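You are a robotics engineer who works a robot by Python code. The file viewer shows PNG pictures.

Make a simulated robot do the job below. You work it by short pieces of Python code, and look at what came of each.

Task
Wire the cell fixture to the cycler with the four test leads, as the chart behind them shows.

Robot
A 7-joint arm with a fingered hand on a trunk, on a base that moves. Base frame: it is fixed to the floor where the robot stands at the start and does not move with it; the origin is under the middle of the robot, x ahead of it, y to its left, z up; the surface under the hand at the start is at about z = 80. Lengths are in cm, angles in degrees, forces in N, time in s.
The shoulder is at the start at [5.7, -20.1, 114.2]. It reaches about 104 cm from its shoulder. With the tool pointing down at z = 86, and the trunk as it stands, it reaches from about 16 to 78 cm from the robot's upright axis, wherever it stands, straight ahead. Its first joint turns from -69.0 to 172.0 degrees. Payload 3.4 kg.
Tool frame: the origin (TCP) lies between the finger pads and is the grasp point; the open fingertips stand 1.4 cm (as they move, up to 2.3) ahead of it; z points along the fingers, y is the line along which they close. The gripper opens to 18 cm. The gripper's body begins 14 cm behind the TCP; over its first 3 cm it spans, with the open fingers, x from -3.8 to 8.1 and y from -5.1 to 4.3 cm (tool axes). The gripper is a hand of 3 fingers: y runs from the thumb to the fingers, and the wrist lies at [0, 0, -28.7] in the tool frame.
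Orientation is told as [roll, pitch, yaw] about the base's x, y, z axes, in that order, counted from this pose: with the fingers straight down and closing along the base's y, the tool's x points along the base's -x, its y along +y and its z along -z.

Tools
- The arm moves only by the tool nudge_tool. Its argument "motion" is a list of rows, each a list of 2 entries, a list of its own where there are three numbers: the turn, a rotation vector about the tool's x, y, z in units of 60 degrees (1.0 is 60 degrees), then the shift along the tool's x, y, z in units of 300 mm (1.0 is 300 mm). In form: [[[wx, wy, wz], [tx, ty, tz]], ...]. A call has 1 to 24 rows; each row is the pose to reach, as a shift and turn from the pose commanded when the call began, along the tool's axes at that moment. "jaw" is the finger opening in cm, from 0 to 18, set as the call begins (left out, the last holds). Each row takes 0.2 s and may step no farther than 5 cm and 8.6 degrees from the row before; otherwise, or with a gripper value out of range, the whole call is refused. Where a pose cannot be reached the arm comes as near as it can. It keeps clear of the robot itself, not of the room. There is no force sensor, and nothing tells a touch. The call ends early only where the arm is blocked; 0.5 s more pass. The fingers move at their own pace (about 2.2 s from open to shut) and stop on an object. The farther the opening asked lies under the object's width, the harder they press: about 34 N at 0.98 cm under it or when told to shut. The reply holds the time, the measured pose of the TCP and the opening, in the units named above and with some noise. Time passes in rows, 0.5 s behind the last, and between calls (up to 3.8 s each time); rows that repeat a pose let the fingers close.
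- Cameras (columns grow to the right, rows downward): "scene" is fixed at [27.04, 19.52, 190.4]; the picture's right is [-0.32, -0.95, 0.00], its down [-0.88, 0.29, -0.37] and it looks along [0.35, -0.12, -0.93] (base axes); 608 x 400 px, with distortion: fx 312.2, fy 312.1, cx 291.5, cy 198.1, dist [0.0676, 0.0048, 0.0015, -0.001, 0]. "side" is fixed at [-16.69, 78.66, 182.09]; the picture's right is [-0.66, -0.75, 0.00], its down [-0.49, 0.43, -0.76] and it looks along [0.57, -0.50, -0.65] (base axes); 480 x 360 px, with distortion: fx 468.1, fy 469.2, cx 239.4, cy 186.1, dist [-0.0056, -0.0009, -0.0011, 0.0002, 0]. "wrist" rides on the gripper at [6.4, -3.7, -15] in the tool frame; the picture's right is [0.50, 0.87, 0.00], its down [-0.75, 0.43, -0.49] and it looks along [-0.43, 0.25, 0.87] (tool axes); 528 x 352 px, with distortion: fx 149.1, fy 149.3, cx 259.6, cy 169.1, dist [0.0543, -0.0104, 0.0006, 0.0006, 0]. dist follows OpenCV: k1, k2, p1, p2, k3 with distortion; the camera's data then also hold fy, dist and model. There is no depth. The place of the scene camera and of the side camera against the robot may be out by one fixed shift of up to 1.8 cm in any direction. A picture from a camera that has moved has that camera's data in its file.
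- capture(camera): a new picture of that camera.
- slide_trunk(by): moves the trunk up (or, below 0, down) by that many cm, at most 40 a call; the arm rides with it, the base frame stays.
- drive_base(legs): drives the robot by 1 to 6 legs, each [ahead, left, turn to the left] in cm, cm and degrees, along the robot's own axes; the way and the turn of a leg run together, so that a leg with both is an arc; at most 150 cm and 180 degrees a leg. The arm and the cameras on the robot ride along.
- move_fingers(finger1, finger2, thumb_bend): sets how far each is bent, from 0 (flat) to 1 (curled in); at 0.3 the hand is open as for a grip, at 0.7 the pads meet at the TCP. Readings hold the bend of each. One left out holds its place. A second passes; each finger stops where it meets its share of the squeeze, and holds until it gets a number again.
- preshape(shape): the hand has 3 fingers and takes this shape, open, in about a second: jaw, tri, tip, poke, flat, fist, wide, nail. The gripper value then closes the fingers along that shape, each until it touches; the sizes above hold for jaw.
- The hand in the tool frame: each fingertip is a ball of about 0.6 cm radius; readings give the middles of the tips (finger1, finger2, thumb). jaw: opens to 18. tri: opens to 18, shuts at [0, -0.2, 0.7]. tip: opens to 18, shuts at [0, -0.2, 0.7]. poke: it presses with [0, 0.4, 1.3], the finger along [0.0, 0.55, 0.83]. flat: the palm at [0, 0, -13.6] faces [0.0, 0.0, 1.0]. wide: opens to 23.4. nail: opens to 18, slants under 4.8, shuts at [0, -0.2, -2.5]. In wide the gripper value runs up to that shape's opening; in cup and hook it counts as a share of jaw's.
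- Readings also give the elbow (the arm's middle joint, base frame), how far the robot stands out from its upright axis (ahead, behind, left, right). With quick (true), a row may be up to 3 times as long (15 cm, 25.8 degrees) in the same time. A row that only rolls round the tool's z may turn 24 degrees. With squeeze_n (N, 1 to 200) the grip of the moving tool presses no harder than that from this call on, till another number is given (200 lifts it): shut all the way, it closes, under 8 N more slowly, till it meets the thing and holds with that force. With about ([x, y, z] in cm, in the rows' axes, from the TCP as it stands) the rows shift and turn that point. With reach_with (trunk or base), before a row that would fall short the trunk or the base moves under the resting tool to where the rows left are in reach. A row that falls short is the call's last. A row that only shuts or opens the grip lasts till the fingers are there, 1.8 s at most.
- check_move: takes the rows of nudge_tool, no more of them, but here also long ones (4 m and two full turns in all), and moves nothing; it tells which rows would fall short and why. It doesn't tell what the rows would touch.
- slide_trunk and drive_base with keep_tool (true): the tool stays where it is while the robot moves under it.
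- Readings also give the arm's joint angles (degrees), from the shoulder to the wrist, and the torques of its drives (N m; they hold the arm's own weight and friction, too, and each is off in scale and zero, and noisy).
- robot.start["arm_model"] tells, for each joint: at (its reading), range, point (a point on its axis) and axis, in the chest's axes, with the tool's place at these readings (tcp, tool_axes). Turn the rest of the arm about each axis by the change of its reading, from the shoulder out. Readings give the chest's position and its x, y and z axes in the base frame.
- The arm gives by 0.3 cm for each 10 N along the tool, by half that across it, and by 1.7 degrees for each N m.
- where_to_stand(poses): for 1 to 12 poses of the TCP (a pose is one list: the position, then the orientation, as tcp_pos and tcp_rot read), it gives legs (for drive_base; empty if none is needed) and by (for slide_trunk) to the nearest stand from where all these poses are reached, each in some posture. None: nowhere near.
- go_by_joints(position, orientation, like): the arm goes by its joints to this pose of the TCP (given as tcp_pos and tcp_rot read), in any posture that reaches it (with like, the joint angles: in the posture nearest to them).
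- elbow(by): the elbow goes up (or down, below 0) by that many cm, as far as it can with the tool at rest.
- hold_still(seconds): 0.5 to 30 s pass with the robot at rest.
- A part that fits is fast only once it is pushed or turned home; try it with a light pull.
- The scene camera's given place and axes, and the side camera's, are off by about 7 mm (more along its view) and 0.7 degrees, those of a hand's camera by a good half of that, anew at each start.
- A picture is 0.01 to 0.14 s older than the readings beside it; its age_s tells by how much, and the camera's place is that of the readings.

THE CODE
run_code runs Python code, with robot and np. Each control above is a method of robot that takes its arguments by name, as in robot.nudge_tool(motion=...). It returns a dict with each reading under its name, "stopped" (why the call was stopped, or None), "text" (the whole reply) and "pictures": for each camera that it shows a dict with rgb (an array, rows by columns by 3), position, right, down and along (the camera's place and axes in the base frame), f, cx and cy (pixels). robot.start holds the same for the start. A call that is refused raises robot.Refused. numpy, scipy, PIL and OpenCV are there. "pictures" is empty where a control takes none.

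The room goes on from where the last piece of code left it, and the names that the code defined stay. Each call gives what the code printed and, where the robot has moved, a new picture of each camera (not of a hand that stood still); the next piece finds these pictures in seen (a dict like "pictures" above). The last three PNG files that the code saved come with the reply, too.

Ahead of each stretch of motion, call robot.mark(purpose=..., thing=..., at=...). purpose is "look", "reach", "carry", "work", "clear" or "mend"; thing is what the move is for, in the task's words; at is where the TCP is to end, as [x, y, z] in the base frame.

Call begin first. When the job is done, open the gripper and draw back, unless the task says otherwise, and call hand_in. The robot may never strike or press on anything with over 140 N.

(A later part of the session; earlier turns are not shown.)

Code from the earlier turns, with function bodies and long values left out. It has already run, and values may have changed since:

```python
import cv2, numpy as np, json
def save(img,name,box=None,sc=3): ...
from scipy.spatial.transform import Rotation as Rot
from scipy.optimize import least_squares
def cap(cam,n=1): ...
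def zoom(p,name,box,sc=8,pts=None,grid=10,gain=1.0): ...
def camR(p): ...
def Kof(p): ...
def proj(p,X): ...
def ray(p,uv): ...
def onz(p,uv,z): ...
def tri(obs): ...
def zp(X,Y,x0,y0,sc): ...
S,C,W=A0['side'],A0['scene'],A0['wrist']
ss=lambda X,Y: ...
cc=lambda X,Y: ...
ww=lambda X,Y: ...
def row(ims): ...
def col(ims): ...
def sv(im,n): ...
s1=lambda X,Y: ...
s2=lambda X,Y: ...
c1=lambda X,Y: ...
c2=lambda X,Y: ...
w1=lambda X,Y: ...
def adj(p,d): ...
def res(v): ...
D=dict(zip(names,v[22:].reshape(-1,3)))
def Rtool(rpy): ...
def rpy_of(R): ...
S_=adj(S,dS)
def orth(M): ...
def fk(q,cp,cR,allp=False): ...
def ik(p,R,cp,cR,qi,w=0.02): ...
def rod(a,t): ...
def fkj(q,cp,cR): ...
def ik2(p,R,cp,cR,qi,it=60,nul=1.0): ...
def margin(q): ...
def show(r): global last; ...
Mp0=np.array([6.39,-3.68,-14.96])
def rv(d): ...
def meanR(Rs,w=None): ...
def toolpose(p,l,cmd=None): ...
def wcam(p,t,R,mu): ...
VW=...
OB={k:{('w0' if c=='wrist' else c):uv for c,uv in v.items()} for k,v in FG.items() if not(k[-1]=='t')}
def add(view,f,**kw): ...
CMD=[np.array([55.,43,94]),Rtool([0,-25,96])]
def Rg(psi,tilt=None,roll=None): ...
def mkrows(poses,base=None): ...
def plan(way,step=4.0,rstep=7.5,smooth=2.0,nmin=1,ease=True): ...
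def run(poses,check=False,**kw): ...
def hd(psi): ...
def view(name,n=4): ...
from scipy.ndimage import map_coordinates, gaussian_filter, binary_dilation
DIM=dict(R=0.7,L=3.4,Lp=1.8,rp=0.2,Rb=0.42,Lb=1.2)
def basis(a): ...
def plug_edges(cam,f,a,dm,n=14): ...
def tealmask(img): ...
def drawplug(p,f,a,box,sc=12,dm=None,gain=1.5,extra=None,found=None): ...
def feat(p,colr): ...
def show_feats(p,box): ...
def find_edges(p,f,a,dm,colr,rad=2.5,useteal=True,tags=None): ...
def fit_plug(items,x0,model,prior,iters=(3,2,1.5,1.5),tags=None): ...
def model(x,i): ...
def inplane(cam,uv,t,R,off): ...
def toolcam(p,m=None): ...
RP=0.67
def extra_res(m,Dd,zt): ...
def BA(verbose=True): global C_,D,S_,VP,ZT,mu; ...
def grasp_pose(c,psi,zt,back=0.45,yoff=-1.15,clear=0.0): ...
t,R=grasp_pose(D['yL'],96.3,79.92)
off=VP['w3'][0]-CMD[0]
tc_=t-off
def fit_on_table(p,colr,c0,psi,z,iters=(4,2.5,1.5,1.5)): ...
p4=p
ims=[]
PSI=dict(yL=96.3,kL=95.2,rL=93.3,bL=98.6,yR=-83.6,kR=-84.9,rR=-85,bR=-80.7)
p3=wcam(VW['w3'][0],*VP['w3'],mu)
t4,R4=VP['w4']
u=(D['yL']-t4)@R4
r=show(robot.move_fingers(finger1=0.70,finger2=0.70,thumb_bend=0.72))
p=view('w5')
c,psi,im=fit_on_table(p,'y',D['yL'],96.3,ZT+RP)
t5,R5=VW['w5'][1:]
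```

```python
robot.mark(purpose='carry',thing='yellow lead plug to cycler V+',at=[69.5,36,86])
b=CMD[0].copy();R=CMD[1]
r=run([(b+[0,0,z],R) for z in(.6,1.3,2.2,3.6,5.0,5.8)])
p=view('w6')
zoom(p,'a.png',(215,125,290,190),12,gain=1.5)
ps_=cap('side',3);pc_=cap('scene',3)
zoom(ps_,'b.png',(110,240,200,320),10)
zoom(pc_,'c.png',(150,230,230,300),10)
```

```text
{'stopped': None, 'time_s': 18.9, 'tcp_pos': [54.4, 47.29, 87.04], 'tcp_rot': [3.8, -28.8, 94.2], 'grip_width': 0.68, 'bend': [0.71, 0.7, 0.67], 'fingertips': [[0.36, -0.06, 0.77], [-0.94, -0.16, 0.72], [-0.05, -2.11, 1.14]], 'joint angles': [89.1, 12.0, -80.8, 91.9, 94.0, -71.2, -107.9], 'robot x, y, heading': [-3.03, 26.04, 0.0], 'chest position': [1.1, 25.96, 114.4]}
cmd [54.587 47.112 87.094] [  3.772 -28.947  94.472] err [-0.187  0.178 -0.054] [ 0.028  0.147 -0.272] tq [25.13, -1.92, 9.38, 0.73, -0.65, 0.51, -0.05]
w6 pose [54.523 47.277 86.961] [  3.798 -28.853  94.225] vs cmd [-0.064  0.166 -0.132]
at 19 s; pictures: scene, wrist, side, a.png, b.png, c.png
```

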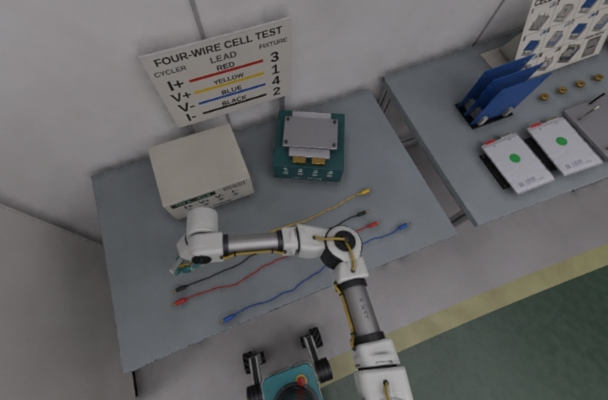

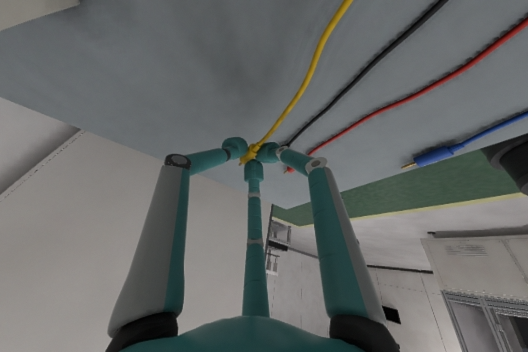

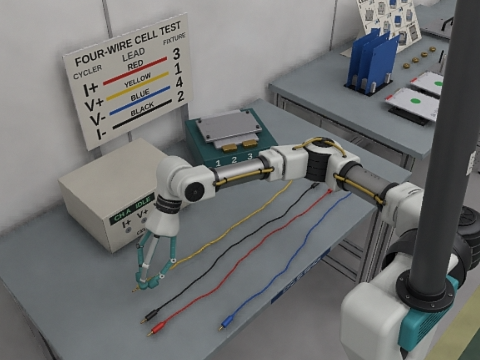

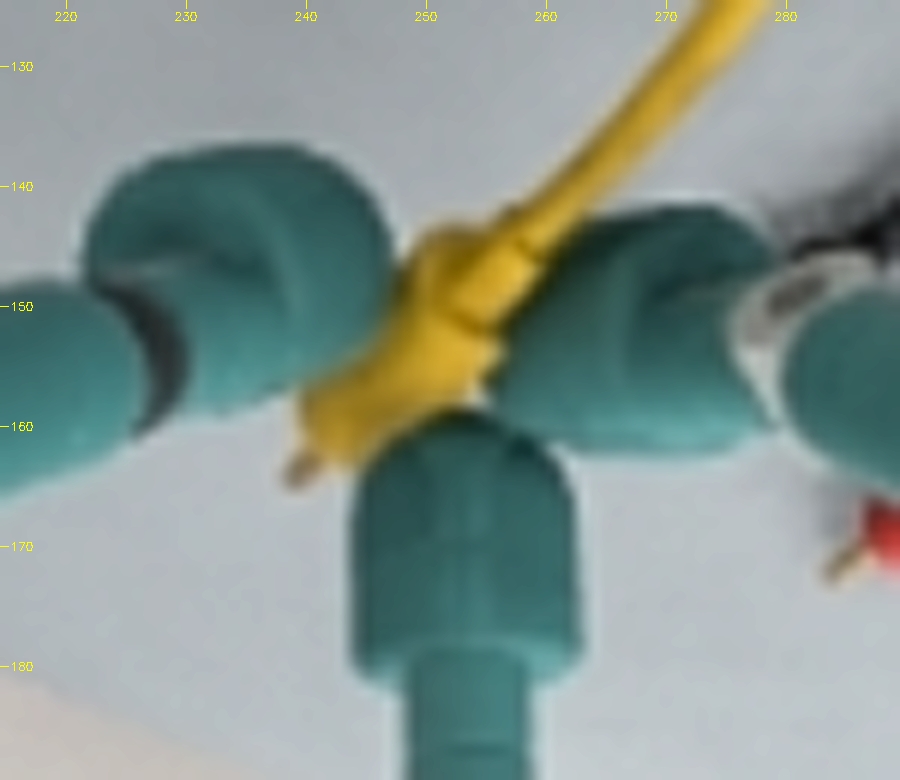

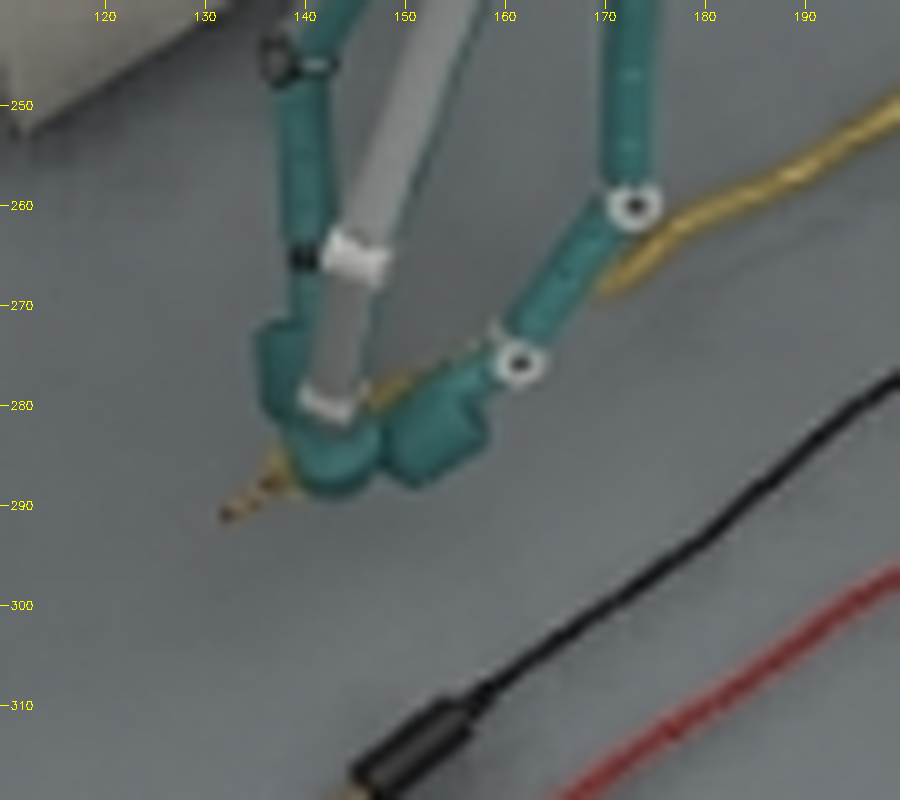

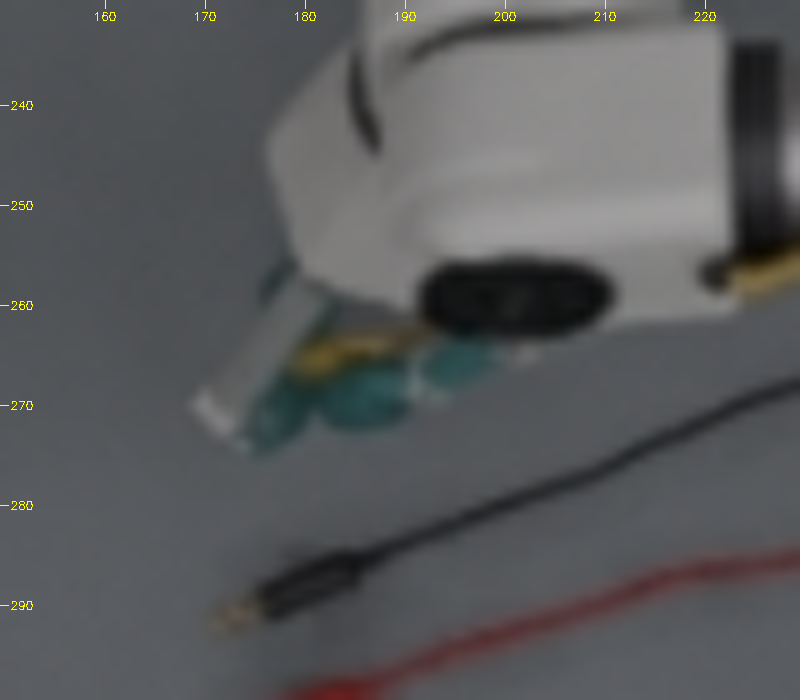

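```python
def plug_edges(cam,f,a,dm,n=14):
    a=a/np.linalg.norm(a);c=cam['position']-f;s0=c@a;w=c-s0*a;d=np.linalg.norm(w);w/=d;v=np.cross(a,w);P=[];T=[];G_=[]
    def side(R,ss_,tag):
        ph=np.arccos(R/d)
        for sg in(1,-1):
            o=R*(np.cos(ph)*w+sg*np.sin(ph)*v)
            for x in ss_:P.append(f+a*x+o);T.append(a);G_.append(tag)
    side(dm['R'],np.linspace(-dm['L']+.25,-.25,n),'side')
    ph=np.radians(84)
    def arc(R,x,angs,tag):
        for t in angs:P.append(f+a*x+R*(np.cos(t)*w+np.sin(t)*v));T.append(-np.sin(t)*w+np.cos(t)*v);G_.append(tag)
    arc(dm['R'],0,[t for t in np.linspace(-ph*.9,ph*.9,15) if abs(t)>.35],'front')
    arc(dm['R'],-dm['L'],np.linspace(-ph*.8,ph*.8,11),'rear')
    arc(dm['R'],-dm['L'],np.radians([-130,-115,-100,100,115,130]),'rear2')
    hid=max(0,(dm['R'])*(-s0)/d) if s0<0 else 0
    side(dm['rp'],np.linspace(min(hid+.2,dm['Lp']-.4),dm['Lp']-.25,4),'pin')
    cc_=f+a*(dm['Lp']-dm['rp']);e=cam['position']-cc_;e/=np.linalg.norm(e);t1=a-(a@e)*e;t1/=np.linalg.norm(t1);t2=np.cross(e,t1)
    for t in(-.7,0,.7):P.append(cc_+dm['rp']*(np.cos(t)*t1+np.sin(t)*t2));T.append(-np.sin(t)*t1+np.cos(t)*t2);G_.append('tip')
    return np.array(P),np.array(T),np.array(G_)
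def dirv(yaw,pit): return hd(yaw)*np.cos(np.radians(pit))+np.array([0,0,np.sin(np.radians(pit))])
def fit_held(p,colr,x0,sig=(.3,.3,.15,5,4),iters=(3,2,1.5,1.5),sc=16):
    """x: body centre (world), yaw, pitch"""
    def model(x,i): a=dirv(x[3],x[4]);return x[:3]+a*DIM['L']/2,a,DIM
    x0=np.array(x0,float)
    x,sd,E,o=fit_plug([(p,colr)],x0,model,lambda x:(x-x0)/np.array(sig),iters)
    f,a,_=model(x,0);u=proj(p,x[:3])[0]
    print('held',x,'sd',sd,'n',E[0][0].sum(),'cost',round(o.cost,1),'tip',f+a*DIM['Lp'],proj(p,f+a*(DIM['Lp']-.2)))
    return x,drawplug(p,f,a,(u[0]-26,u[1]-22,u[0]+26,u[1]+22),sc,found=E[0][1][E[0][0]])
t6,R6=VW['w6'][1:]
c0=t6+R6@np.array([-.45,-1.1,1.45])
x6,im=fit_held(p,'y',np.r_[c0,94,0]);print((x6[:3]-t6)@R6)
a=dirv(*x6[3:]);pts=[x6[:3]+a*k for k in(3.22,1.475,-1.475,-2.7)]
im2=zoom(ps_,None,(122,268,162,300),20,pts=proj(S_,pts),gain=1.5)
a=hd(96.3);im3=zoom(S,None,(126,280,166,312),20,pts=proj(S_,[D['yL']+a*k for k in(3.22,1.475,-1.475,-2.7)]),gain=1.5)
sv(im,'a.png');sv(row([im2,im3]),'b.png')
print(proj(S_,[x6[:3],x6[:3]+ray(p,proj(p,x6[:3])[0])*.5]))
```

```text
held [55.33  48.459 85.652 92.038 -4.49 ] sd [0.066 0.227 0.173 0.558 1.062] n 32 cost 20.1 tip [55.216 51.672 85.399] [[240.295 162.898]]
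[-0.349 -1.002  1.624]
[[143.242 283.24 ]
 [142.428 285.083]]
at 19 s; pictures: a.png, b.png
```

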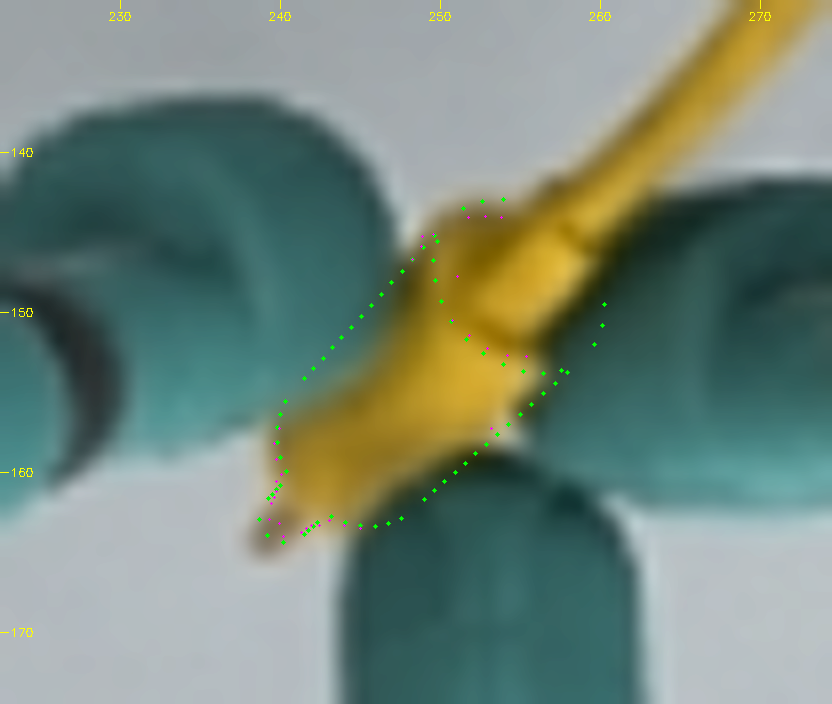

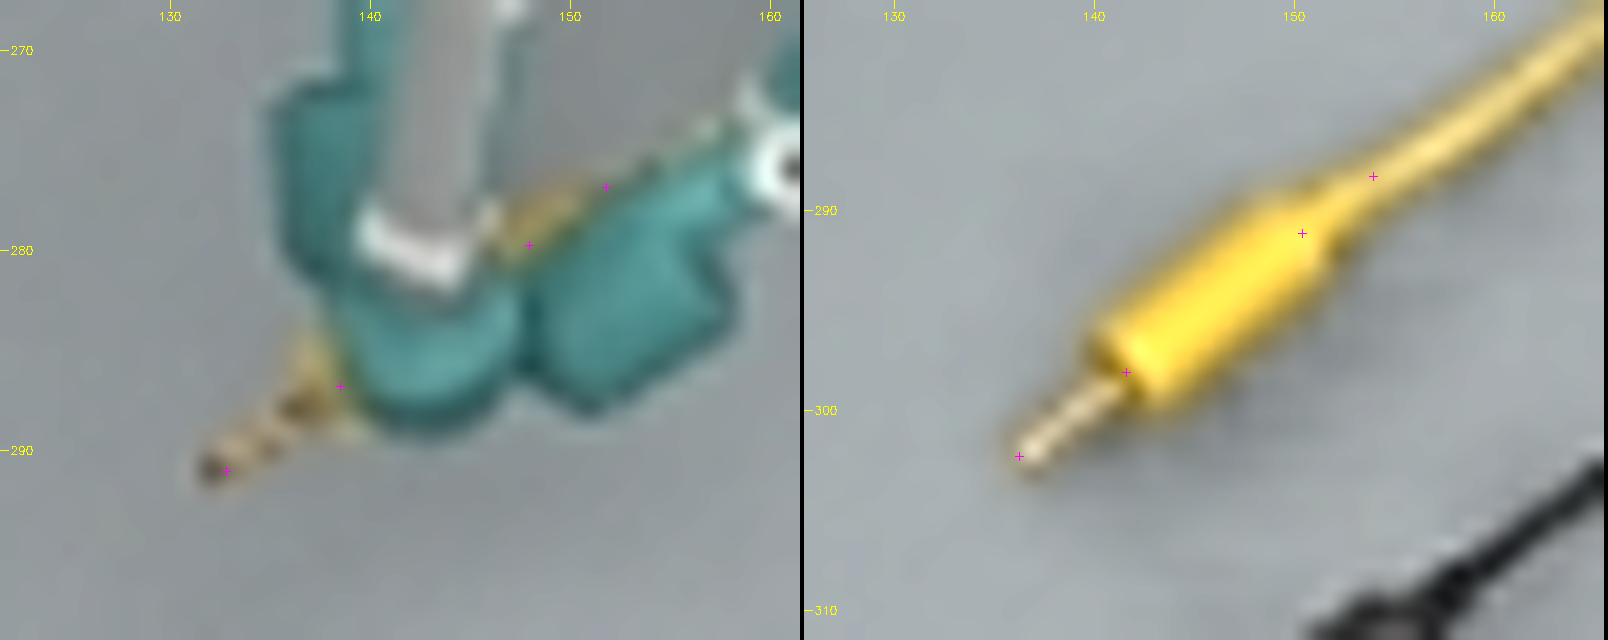

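```python
STIP=DIM['L']/2+DIM['Lp']   # centre -> pin tip
def solve_held(p,tip,rear,x0,side=None,sig=(.3,.3,.15,6,5),boot=None):
    x0=np.array(x0,float)
    def res(x):
        a=dirv(x[3],x[4]);r=[(x-x0)/np.array(sig),(proj(p,x[:3]+a*(STIP-.2))[0]-tip)/.3,(proj(p,x[:3]-a*DIM['L']/2)[0]-rear)/.4]
        if side is not None:
            for k,uv in side:r.append((proj(S_,x[:3]+a*k)[0]-uv)/.45)
        return np.concatenate(r)
    o=least_squares(res,x0);x=o.x;a=dirv(x[3],x[4]);print('held',x,'sd',np.sqrt(np.diag(np.linalg.inv(o.jac.T@o.jac))),'cost',round(o.cost,1));u=proj(p,x[:3])[0]
    return x,drawplug(p,x[:3]+a*DIM['L']/2,a,(u[0]-26,u[1]-22,u[0]+26,u[1]+22),16,extra=proj(p,[x[:3]+a*(STIP-.2),x[:3]-a*DIM['L']/2,x[:3]-a*(DIM['L']/2+1.2)]))
x6,im=solve_held(p,(239.2,163.9),(254.2,148.5),np.r_[c0,94,0],side=[(STIP,(131.8,290.8)),(DIM['L']/2,(137.4,287.0))]);sv(im,'a.png')
HC=(x6[:3]-t6)@R6;HA=dirv(*x6[3:])@R6;print('in tool',HC,HA,'tip',HC+HA*STIP)
def aligned(psi,HA,pit=0):
    R=Rg(psi);a=R@HA;b=dirv(psi,pit);ax=np.cross(a,b);n=np.linalg.norm(ax)
    return (Rot.from_rotvec(ax/n*np.arcsin(n)).as_matrix() if n>1e-9 else np.eye(3))@R
PSC=3.7;PSF=-22.1
R=aligned(PSC,HA);t=D['V+']-hd(PSC)*3.2-R@(HC+HA*STIP);print(t,rpy_of(R))
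ps=plan([(t,R)]);print(len(ps));run(ps,check=True)
```

```text
held [55.38  48.617 85.667 91.728 -2.247] sd [0.038 0.06  0.057 0.79  0.949] cost 1.6
in tool [-0.491 -1.067  1.681] [-0.855 -0.078  0.512] tip [-3.249 -1.317  3.332]
[67.183 36.15  86.352] [  3.757 -31.1     6.216]
14
every row is in reach
fingertips at the last pose, as now bent (base frame): [[67.2, 36.2, 85.5], [68.3, 36.1, 86.2], [68.0, 34.2, 85.3]]
at 19 s; pictures: scene, wrist, side, a.png
```

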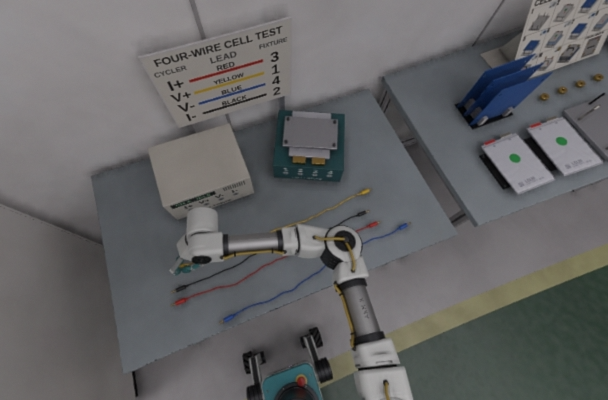

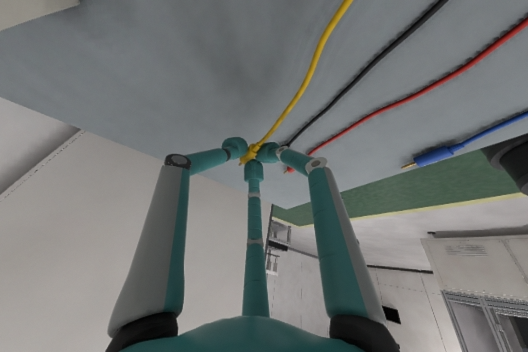

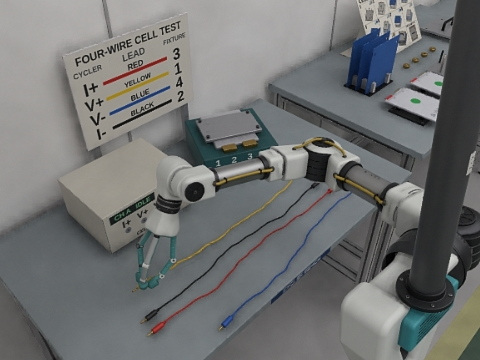

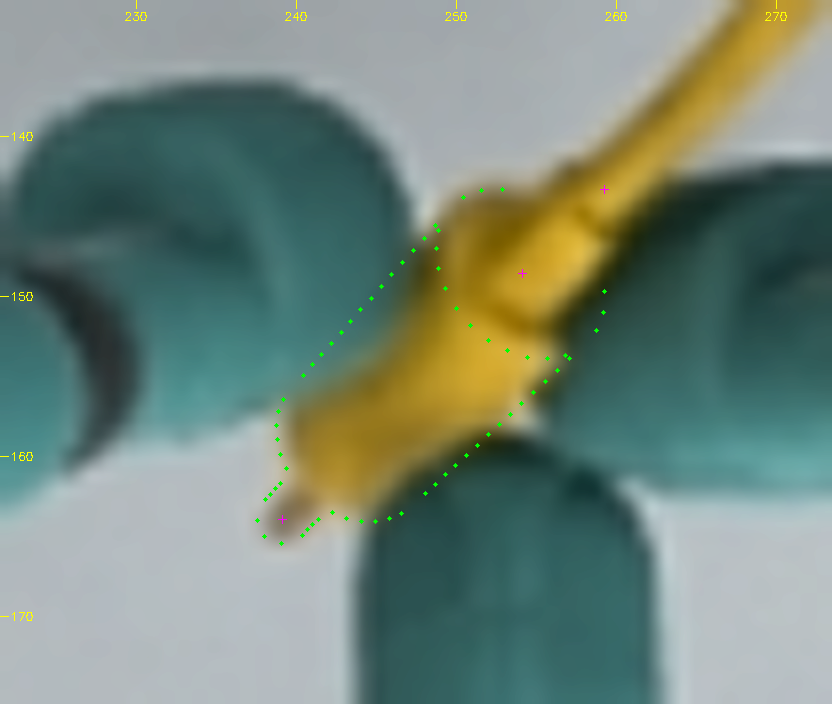

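```python
r=run(ps)
p=view('w7')
t7,R7=VW['w7'][1:]
socks=['I+','V+','V-','I-']
zoom(p,'a.png',(140,110,330,230),7,pts=proj(p,[D[k] for k in socks]))
a=R7@HA;c=t7+R7@HC
sv(drawplug(p,c+a*DIM['L']/2,a,(218,135,270,187),16,extra=proj(p,[c+a*(STIP-.2),c-a*DIM['L']/2,D['V+']])),'b.png')
zoom(cap('side',3),'c.png',(105,190,195,270),10)
```

```text
{'stopped': None, 'time_s': 22.2, 'tcp_pos': [67.25, 36.05, 86.22], 'tcp_rot': [3.8, -30.9, 6.1], 'grip_width': 0.0, 'bend': [0.69, 0.69, 0.71], 'fingertips': [[0.62, 0.45, 0.68], [-0.55, 0.48, 0.81], [-0.01, -0.41, 0.7]], 'joint angles': [86.7, 15.6, -87.6, 100.2, 50.3, -81.4, -11.3], 'robot x, y, heading': [-3.03, 26.04, 0.0], 'chest position': [1.01, 25.79, 114.4]}
cmd [67.183 36.15  86.352] [  3.757 -31.1     6.216] err [ 0.067 -0.1   -0.132] [ 0.043  0.2   -0.116] tq [23.2, -1.7, 9.16, 1.22, -1.23, 0.13, -0.06]
w7 pose [67.242 36.099 86.204] [  3.796 -30.924   6.138] vs cmd [ 0.059 -0.051 -0.148]
at 22 s; pictures: scene, wrist, side, a.png, b.png, c.png
```

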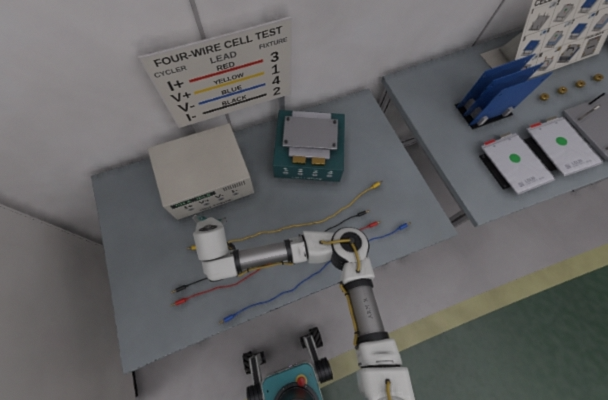

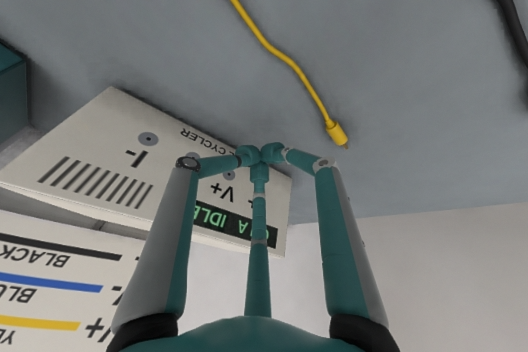

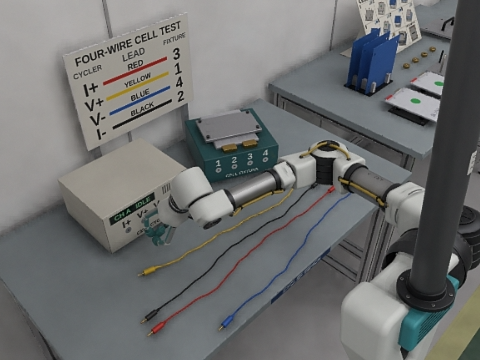

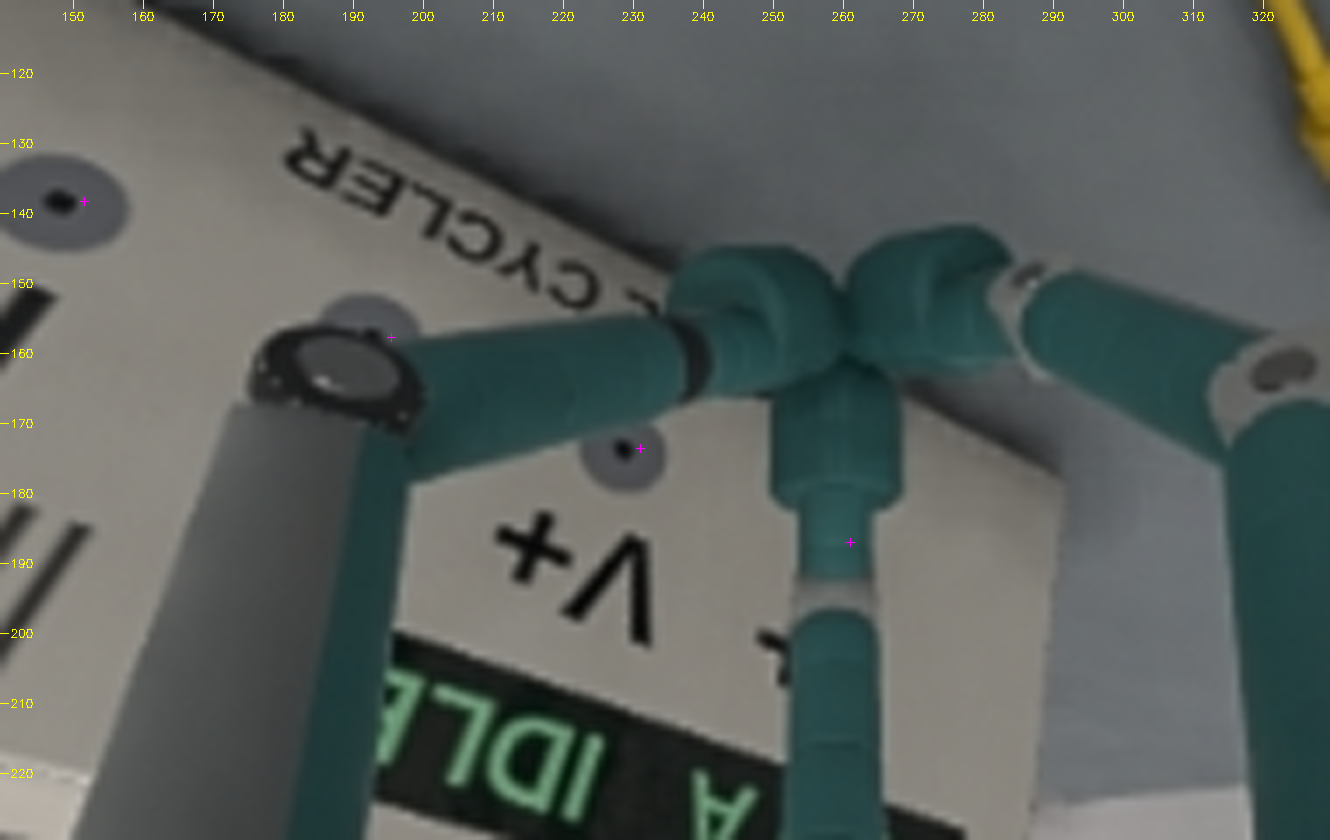

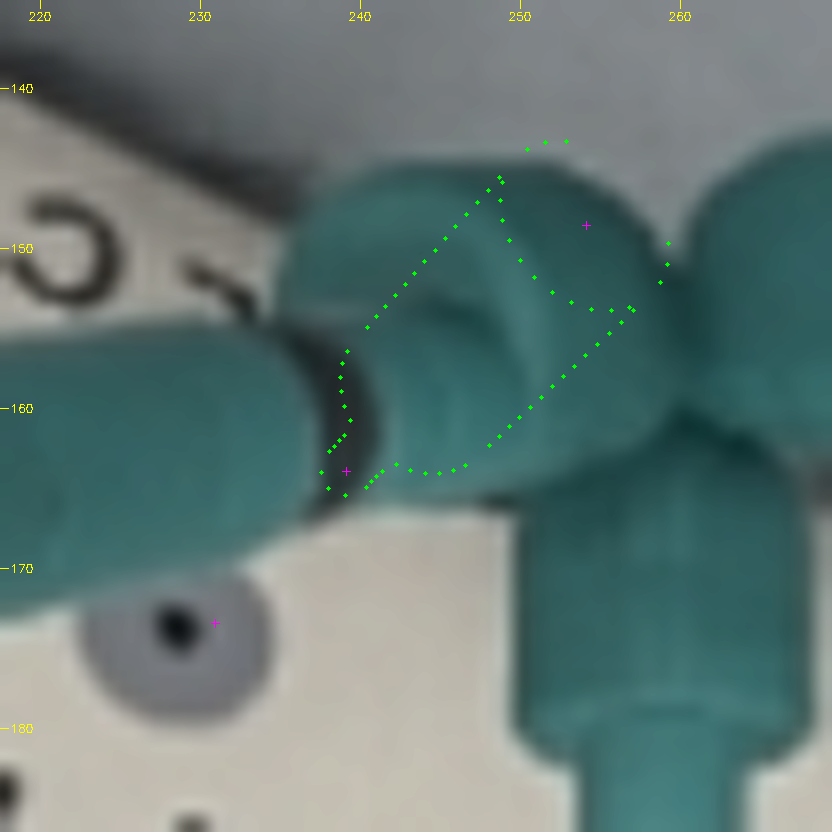

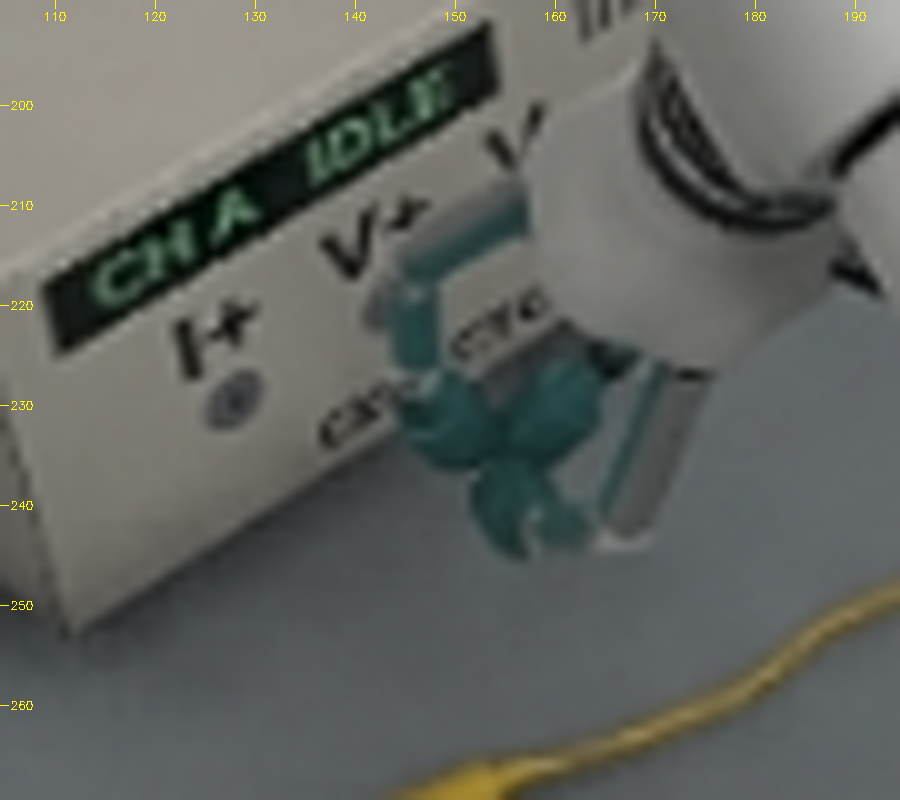

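```python
p7=p
def fit_ring(p,c0,psi,Rr=0.92,dark=True,iters=(4,2,1.2),freeR=False,lum=None):
    """ring edge fit in the face plane; returns pixel of the centre"""
    l=np.array([-np.sin(np.radians(psi)),np.cos(np.radians(psi)),0]);k=np.array([0,0,1.]);th=np.linspace(0,2*np.pi,48,endpoint=False)
    Y=np.log(p['fl'].sum(2)+25)*(1 if dark else -1);x=np.array([0,0,Rr]);tm=tealmask(p['fl']).astype(float)
    def pts(x,d=0): return c0+x[0]*l+x[1]*k+(x[2]+d)*(np.outer(np.cos(th),l)+np.outer(np.sin(th),k))
    for rad in iters:
        uv=proj(p,pts(x));tv=np.roll(uv,-1,0)-np.roll(uv,1,0);nv=np.c_[-tv[:,1],tv[:,0]];nv/=np.linalg.norm(nv,axis=1)[:,None];nv*=np.sign(((proj(p,pts(x,.1))-uv)*nv).sum(1))[:,None]
        ts=np.arange(-rad-1.5,rad+1.51,.125);e=[];ok=[];st=[]
        for i in range(len(th)):
            xy=uv[i]+ts[:,None]*nv[i];pr=map_coordinates(Y,[xy[:,1],xy[:,0]],order=1,mode='nearest');g=np.gradient(gaussian_filter(pr,3),.125);g[np.abs(ts)>rad]=-9;j=np.argmax(g)
            e.append(uv[i]+ts[j]*nv[i]);jj=np.clip([j-12,j+12],0,len(ts)-1);st.append(pr[jj]);ok.append(g[j]>.06 and abs(ts[j])<rad-.1)
        e=np.array(e);ok=np.array(ok);st=np.array(st)
        if ok.sum()<6: return None,None,0
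        m=np.median(st[ok],0);ok&=(np.abs(st-m)<.2).all(1)
        if ok.sum()<6: return None,None,0
        o=least_squares(lambda x:np.r_[(((proj(p,pts(x))-e)*nv).sum(1))[ok]/.2,(x[2]-Rr)/(.2 if freeR else .005)],x,loss='cauchy');x=o.x
    c=c0+x[0]*l+x[1]*k
    return proj(p,c)[0],dict(x=x,e=e[ok],uv=proj(p,pts(x))),ok.sum()
ims=[]
for k in('I-','V-','V+'):
    u,inf,n=fit_ring(p7,D[k]+np.array([0,-.35,0]),PSC,freeR=(k!='V-'));print(k,u,inf['x'],n)
    ims.append(zoom(p7,None,(u[0]-16,u[1]-14,u[0]+16,u[1]+14),14,pts=np.vstack([inf['e'],u])))
    if k!='V-':OB[k]['w7']=u
sv(row(ims),'a.png')
zoom(p7,'b.png',(0,70,300,270),4,grid=20)
sS=cap('side',4);sC=cap('scene',4)
print(onz(p7,(337,134),80.55),onz(S_,(150,270.5),80.55))
c,psi,im=fit_on_table(p7,'y',onz(p7,(337,134),80.55),103,ZT+RP);sv(im,'c.png')
```

```text
I- [148.032 138.494] [0.09  0.24  0.998] 48
V- [192.523 157.321] [0.02  0.147 0.921] 22
V+ [228.585 173.793] [0.023 0.227 0.981] 30
[62.109 43.086 80.55 ] [61.502 43.115 80.55 ]
plug [62.061 42.851 78.486] sd [0.013 0.019 0.428] n 68 cost 41.5
at 22 s; pictures: a.png, b.png, c.png
```

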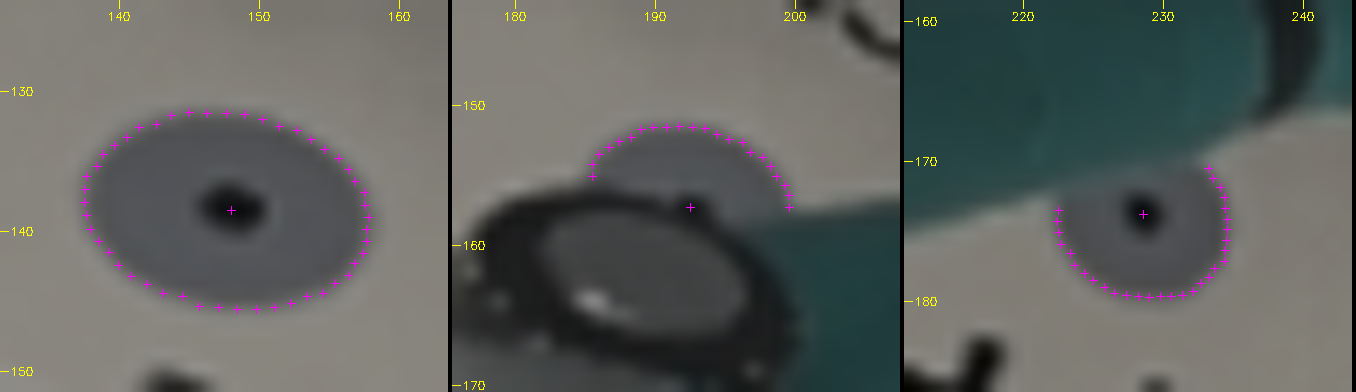

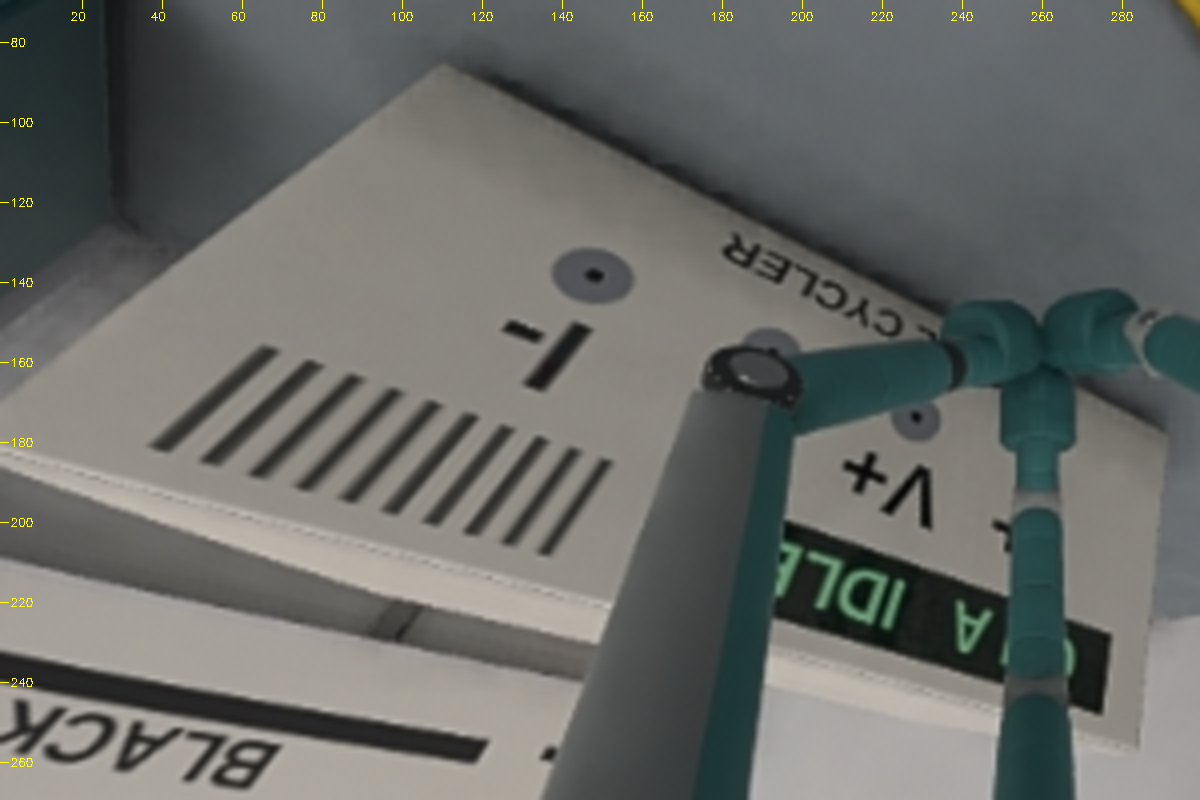

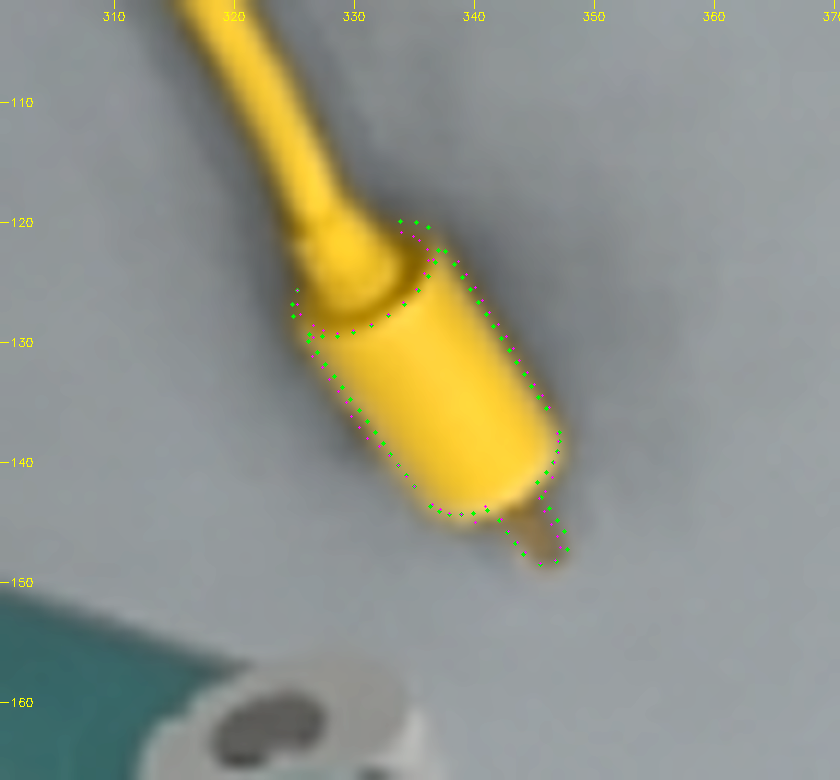

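```python
u,inf,n=fit_ring(p7,D['V-']+np.array([0,-.35,0.2]),PSC,Rr=.99);OB['V-']['w7']=u;print(u)
sv(col([row([zoom(p7,None,(265,215,295,262),12),zoom(p7,None,(100,78,125,100),12),zoom(p7,None,(278,165,303,190),12)]),row([zoom(sS,None,(132,258,168,284),14),zoom(sC,None,(182,236,212,260),14)])]),'a.png')
```

```text
[192.415 157.841]
at 22 s; pictures: a.png
```

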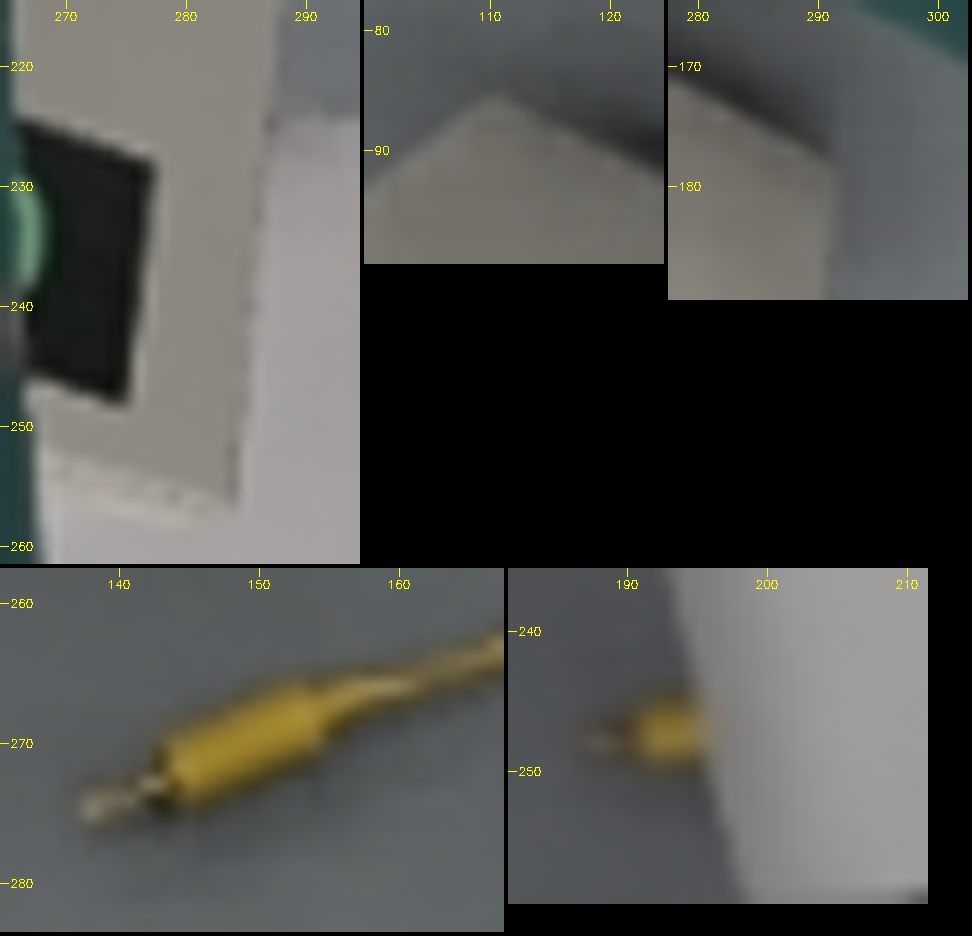

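```python
OB['dspB']['w7']=zp(157,162,265,215,12);OB['dspT']['w7']=zp(128,407,265,215,12);OB['cyTL']['w7']=zp(238,515,265,215,12)
OB['cyBR']['w7']=zp(495-364,88,100,78,12);OB['cyBL']['w7']=zp(840-668,160,278,165,12)
OB['yL2']={'w7':proj(p7,c)[0],'side':zp(243,744-568,132,258,14)}
cams=BA();print(VP['w7'][0]-VW['w7'][1]);print({k:D[k] for k in D if k[:2] in('cy','ds')})
```

```text
cost 44.272999192576705 mu [ 0.258  0.141 -0.269  0.131  0.158  0.403] sd [0.054 0.031 0.083 0.07  0.101 0.112 0.089] ZT 79.90443944048401
I+ [74.675 41.12  85.251] {'w1': [0.1, 0.1]}
V+ [75.001 35.591 85.251] {'w1': [0.0, -0.1], 'w7': [-0.0, -0.1]}
V- [75.326 30.061 85.251] {'w7': [0.1, 0.0]}
I- [75.652 24.531 85.25 ] {'w1': [0.0, 0.0], 'w7': [0.0, -0.0]}
1 [78.404  4.451 85.164] {'w1': [-0.1, -0.1]}
2 [76.302 -0.674 85.164] {'w1': [0.2, 0.1]}
3 [74.201 -5.798 85.164] {'w1': [0.0, -0.1]}
4 [ 72.099 -10.922  85.164] {}
yL [55.581 48.188 80.563] {'w1': [-0.6, -0.1], 'w2': [-0.0, 0.1], 'w3': [0.2, -0.0], 'w4': [-0.1, 0.1]}
kL [49.678 50.635 80.568] {'w4': [0.1, 0.0], 'w3': [-0.1, 0.0]}
rL [45.531 51.427 80.566] {'w3': [-0.2, 0.1], 'w4': [0.2, 0.1]}
bL [35.448 37.616 80.599] {'w1': [0.1, -0.1], 'w2': [0.0, 0.1], 'w3': [0.0, -0.1], 'w4': [-0.0, -0.1]}
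yR [ 63.501 -23.569  80.576] {'w1': [0.1, 0.1]}
kR [ 55.525 -18.219  80.569] {'w1': [-0.2, -0.1]}
rR [ 50.313 -20.531  80.582] {'w1': [0.2, 0.1]}
bR [ 46.333 -30.716  80.57 ] {'w1': [-0.1, 0.0]}
yL2 [61.919 43.013 80.566] {'w7': [0.0, 0.1]}
I+ I- 5.538918526665371 3.3692679896920907
1 4 5.538715425168697 -22.297333506386593
cyBL cyBR 9.962232915893203 3.7271911320636235
fxBL fxBR 8.611513618983667 -22.16463933171306
[-0.053  0.18  -0.017]
{'cyBL': array([74.249, 47.701, 80.353]), 'cyBR': array([76.192, 17.877, 80.334]), 'cyTL': array([74.283, 47.706, 94.207]), 'cyTR': array([76.188, 17.933, 94.23 ]), 'dspB': array([74.289, 45.898, 90.505]), 'dspT': array([74.268, 45.867, 93.378])}
at 22 s; pictures: none, as the robot has not moved
```

```python
robot.mark(purpose='mend',thing='yellow lead, cycler-end plug',at=[61.2,42.2,81.6])
OPEN=dict(finger1=0.705,finger2=0.675,thumb_bend=0.585)
r=show(robot.move_fingers(**OPEN))
```

```text
{'stopped': None, 'time_s': 23.0, 'tcp_pos': [67.23, 36.07, 86.18], 'tcp_rot': [3.7, -31.0, 6.2], 'grip_width': 2.2, 'bend': [0.7, 0.67, 0.58], 'fingertips': [[0.63, 0.43, 0.65], [-1.07, 0.68, 0.72], [0.04, -3.25, 0.59]], 'joint angles': [86.6, 15.5, -87.6, 100.2, 50.2, -81.4, -11.2], 'robot x, y, heading': [-3.03, 26.04, 0.0], 'chest position': [1.01, 25.8, 114.4]}
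at 23 s; pictures: scene, wrist, side
```

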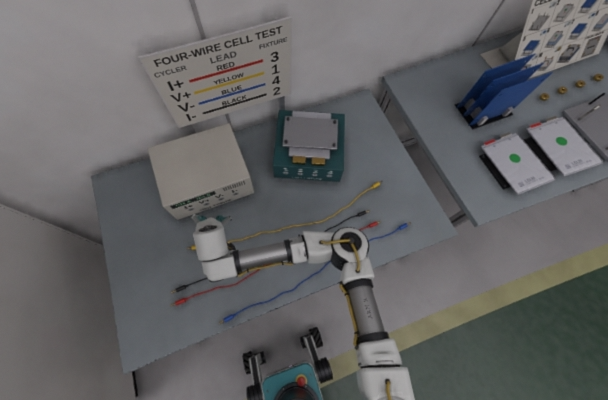

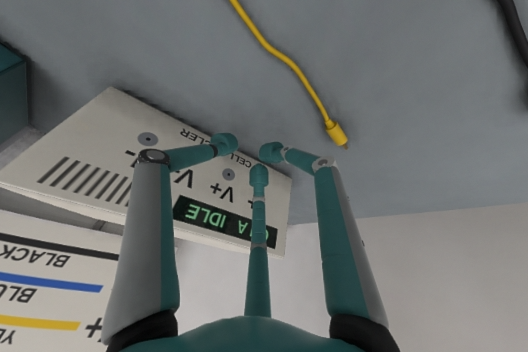

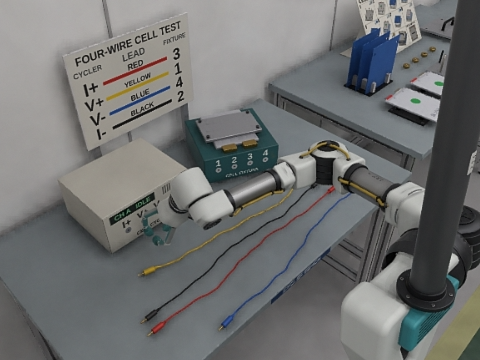

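```python
F1=np.array([.58,.35,.70]);TH=np.array([0,-1.95,.80]);TILT=38
def Rp(psi,tilt=None,roll=0.0):
    th=np.radians(TILT if tilt is None else tilt);u=F1-TH;u/=np.linalg.norm(u);z=np.array([0,0,1.]);z=z-(z@u)*u;z/=np.linalg.norm(z);f=np.cross(z,u)
    A=np.array([f,u,z]).T;B=np.array([[np.cos(th),0,np.sin(th)],[0,1,0],[np.sin(th),0,-np.cos(th)]]).T
    return rv([0,0,psi])@rv([roll,0,0])@B@A.T
ZTIP=80.76
def lf(psi): return hd(psi+90)
def pinch_pose(c,psi,back=0.8,gap=0.15,f1=None):
    R=Rp(psi,roll=-1.0);f1=np.array(last['fingertips'][0]) if f1 is None else f1
    w=np.array(c,float)-hd(psi)*back+lf(psi)*(1.25+gap);w[2]=ZTIP
    return w-R@f1,R
PSI['yL2']=78.5
t,R=pinch_pose(D['yL2'],78.5);print(t,rpy_of(R),np.linalg.det(R))
print(np.array(last['fingertips'])@R.T+t, TH@R.T+t, t+R@Mp0)
ps=plan([(t+[0,0,2.3],R)]);run(ps,check=True)
r=run(ps,squeeze_n=8)
p=view('w8')
c,psi,im=fit_on_table(p,'y',D['yL2'],78.5,ZT+RP);sv(im,'a.png')
```

```text
[60.902 42.387 81.611] [  7.349 -37.536  61.359] 0.9999999999999993
[[60.387 42.508 80.76 ]
 [60.819 43.834 81.766]
 [63.942 41.385 80.793]] [62.814 42.066 80.784] [59.16  27.591 89.11 ]
every row is in reach
fingertips at the last pose, as now bent (base frame): [[60.4, 42.6, 83.0], [60.8, 43.9, 84.1], [64.0, 41.5, 83.0]]
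{'stopped': None, 'time_s': 25.6, 'tcp_pos': [60.67, 42.26, 84.0], 'tcp_rot': [7.7, -37.5, 61.0], 'grip_width': 2.21, 'bend': [0.7, 0.67, 0.58], 'fingertips': [[0.63, 0.43, 0.65], [-1.07, 0.68, 0.72], [0.04, -3.25, 0.59]], 'joint angles': [85.0, 24.2, -86.7, 102.2, 75.5, -52.6, -75.2], 'robot x, y, heading': [-3.03, 26.04, 0.0], 'chest position': [0.93, 25.74, 114.33]}
cmd [60.902 42.387 83.911] [  7.349 -37.536  61.359] err [-0.232 -0.127  0.089] [ 0.351  0.036 -0.359] tq [23.74, -1.17, 9.43, 1.63, -1.01, 0.4, -0.05]
w8 pose [60.743 42.3   83.967] [  7.726 -37.513  61.049] vs cmd [-0.159 -0.087  0.056]
plug [61.862 42.969 77.84 ] sd [0.012 0.029 0.4  ] n 68 cost 36.2
at 26 s; pictures: scene, wrist, side, a.png
```

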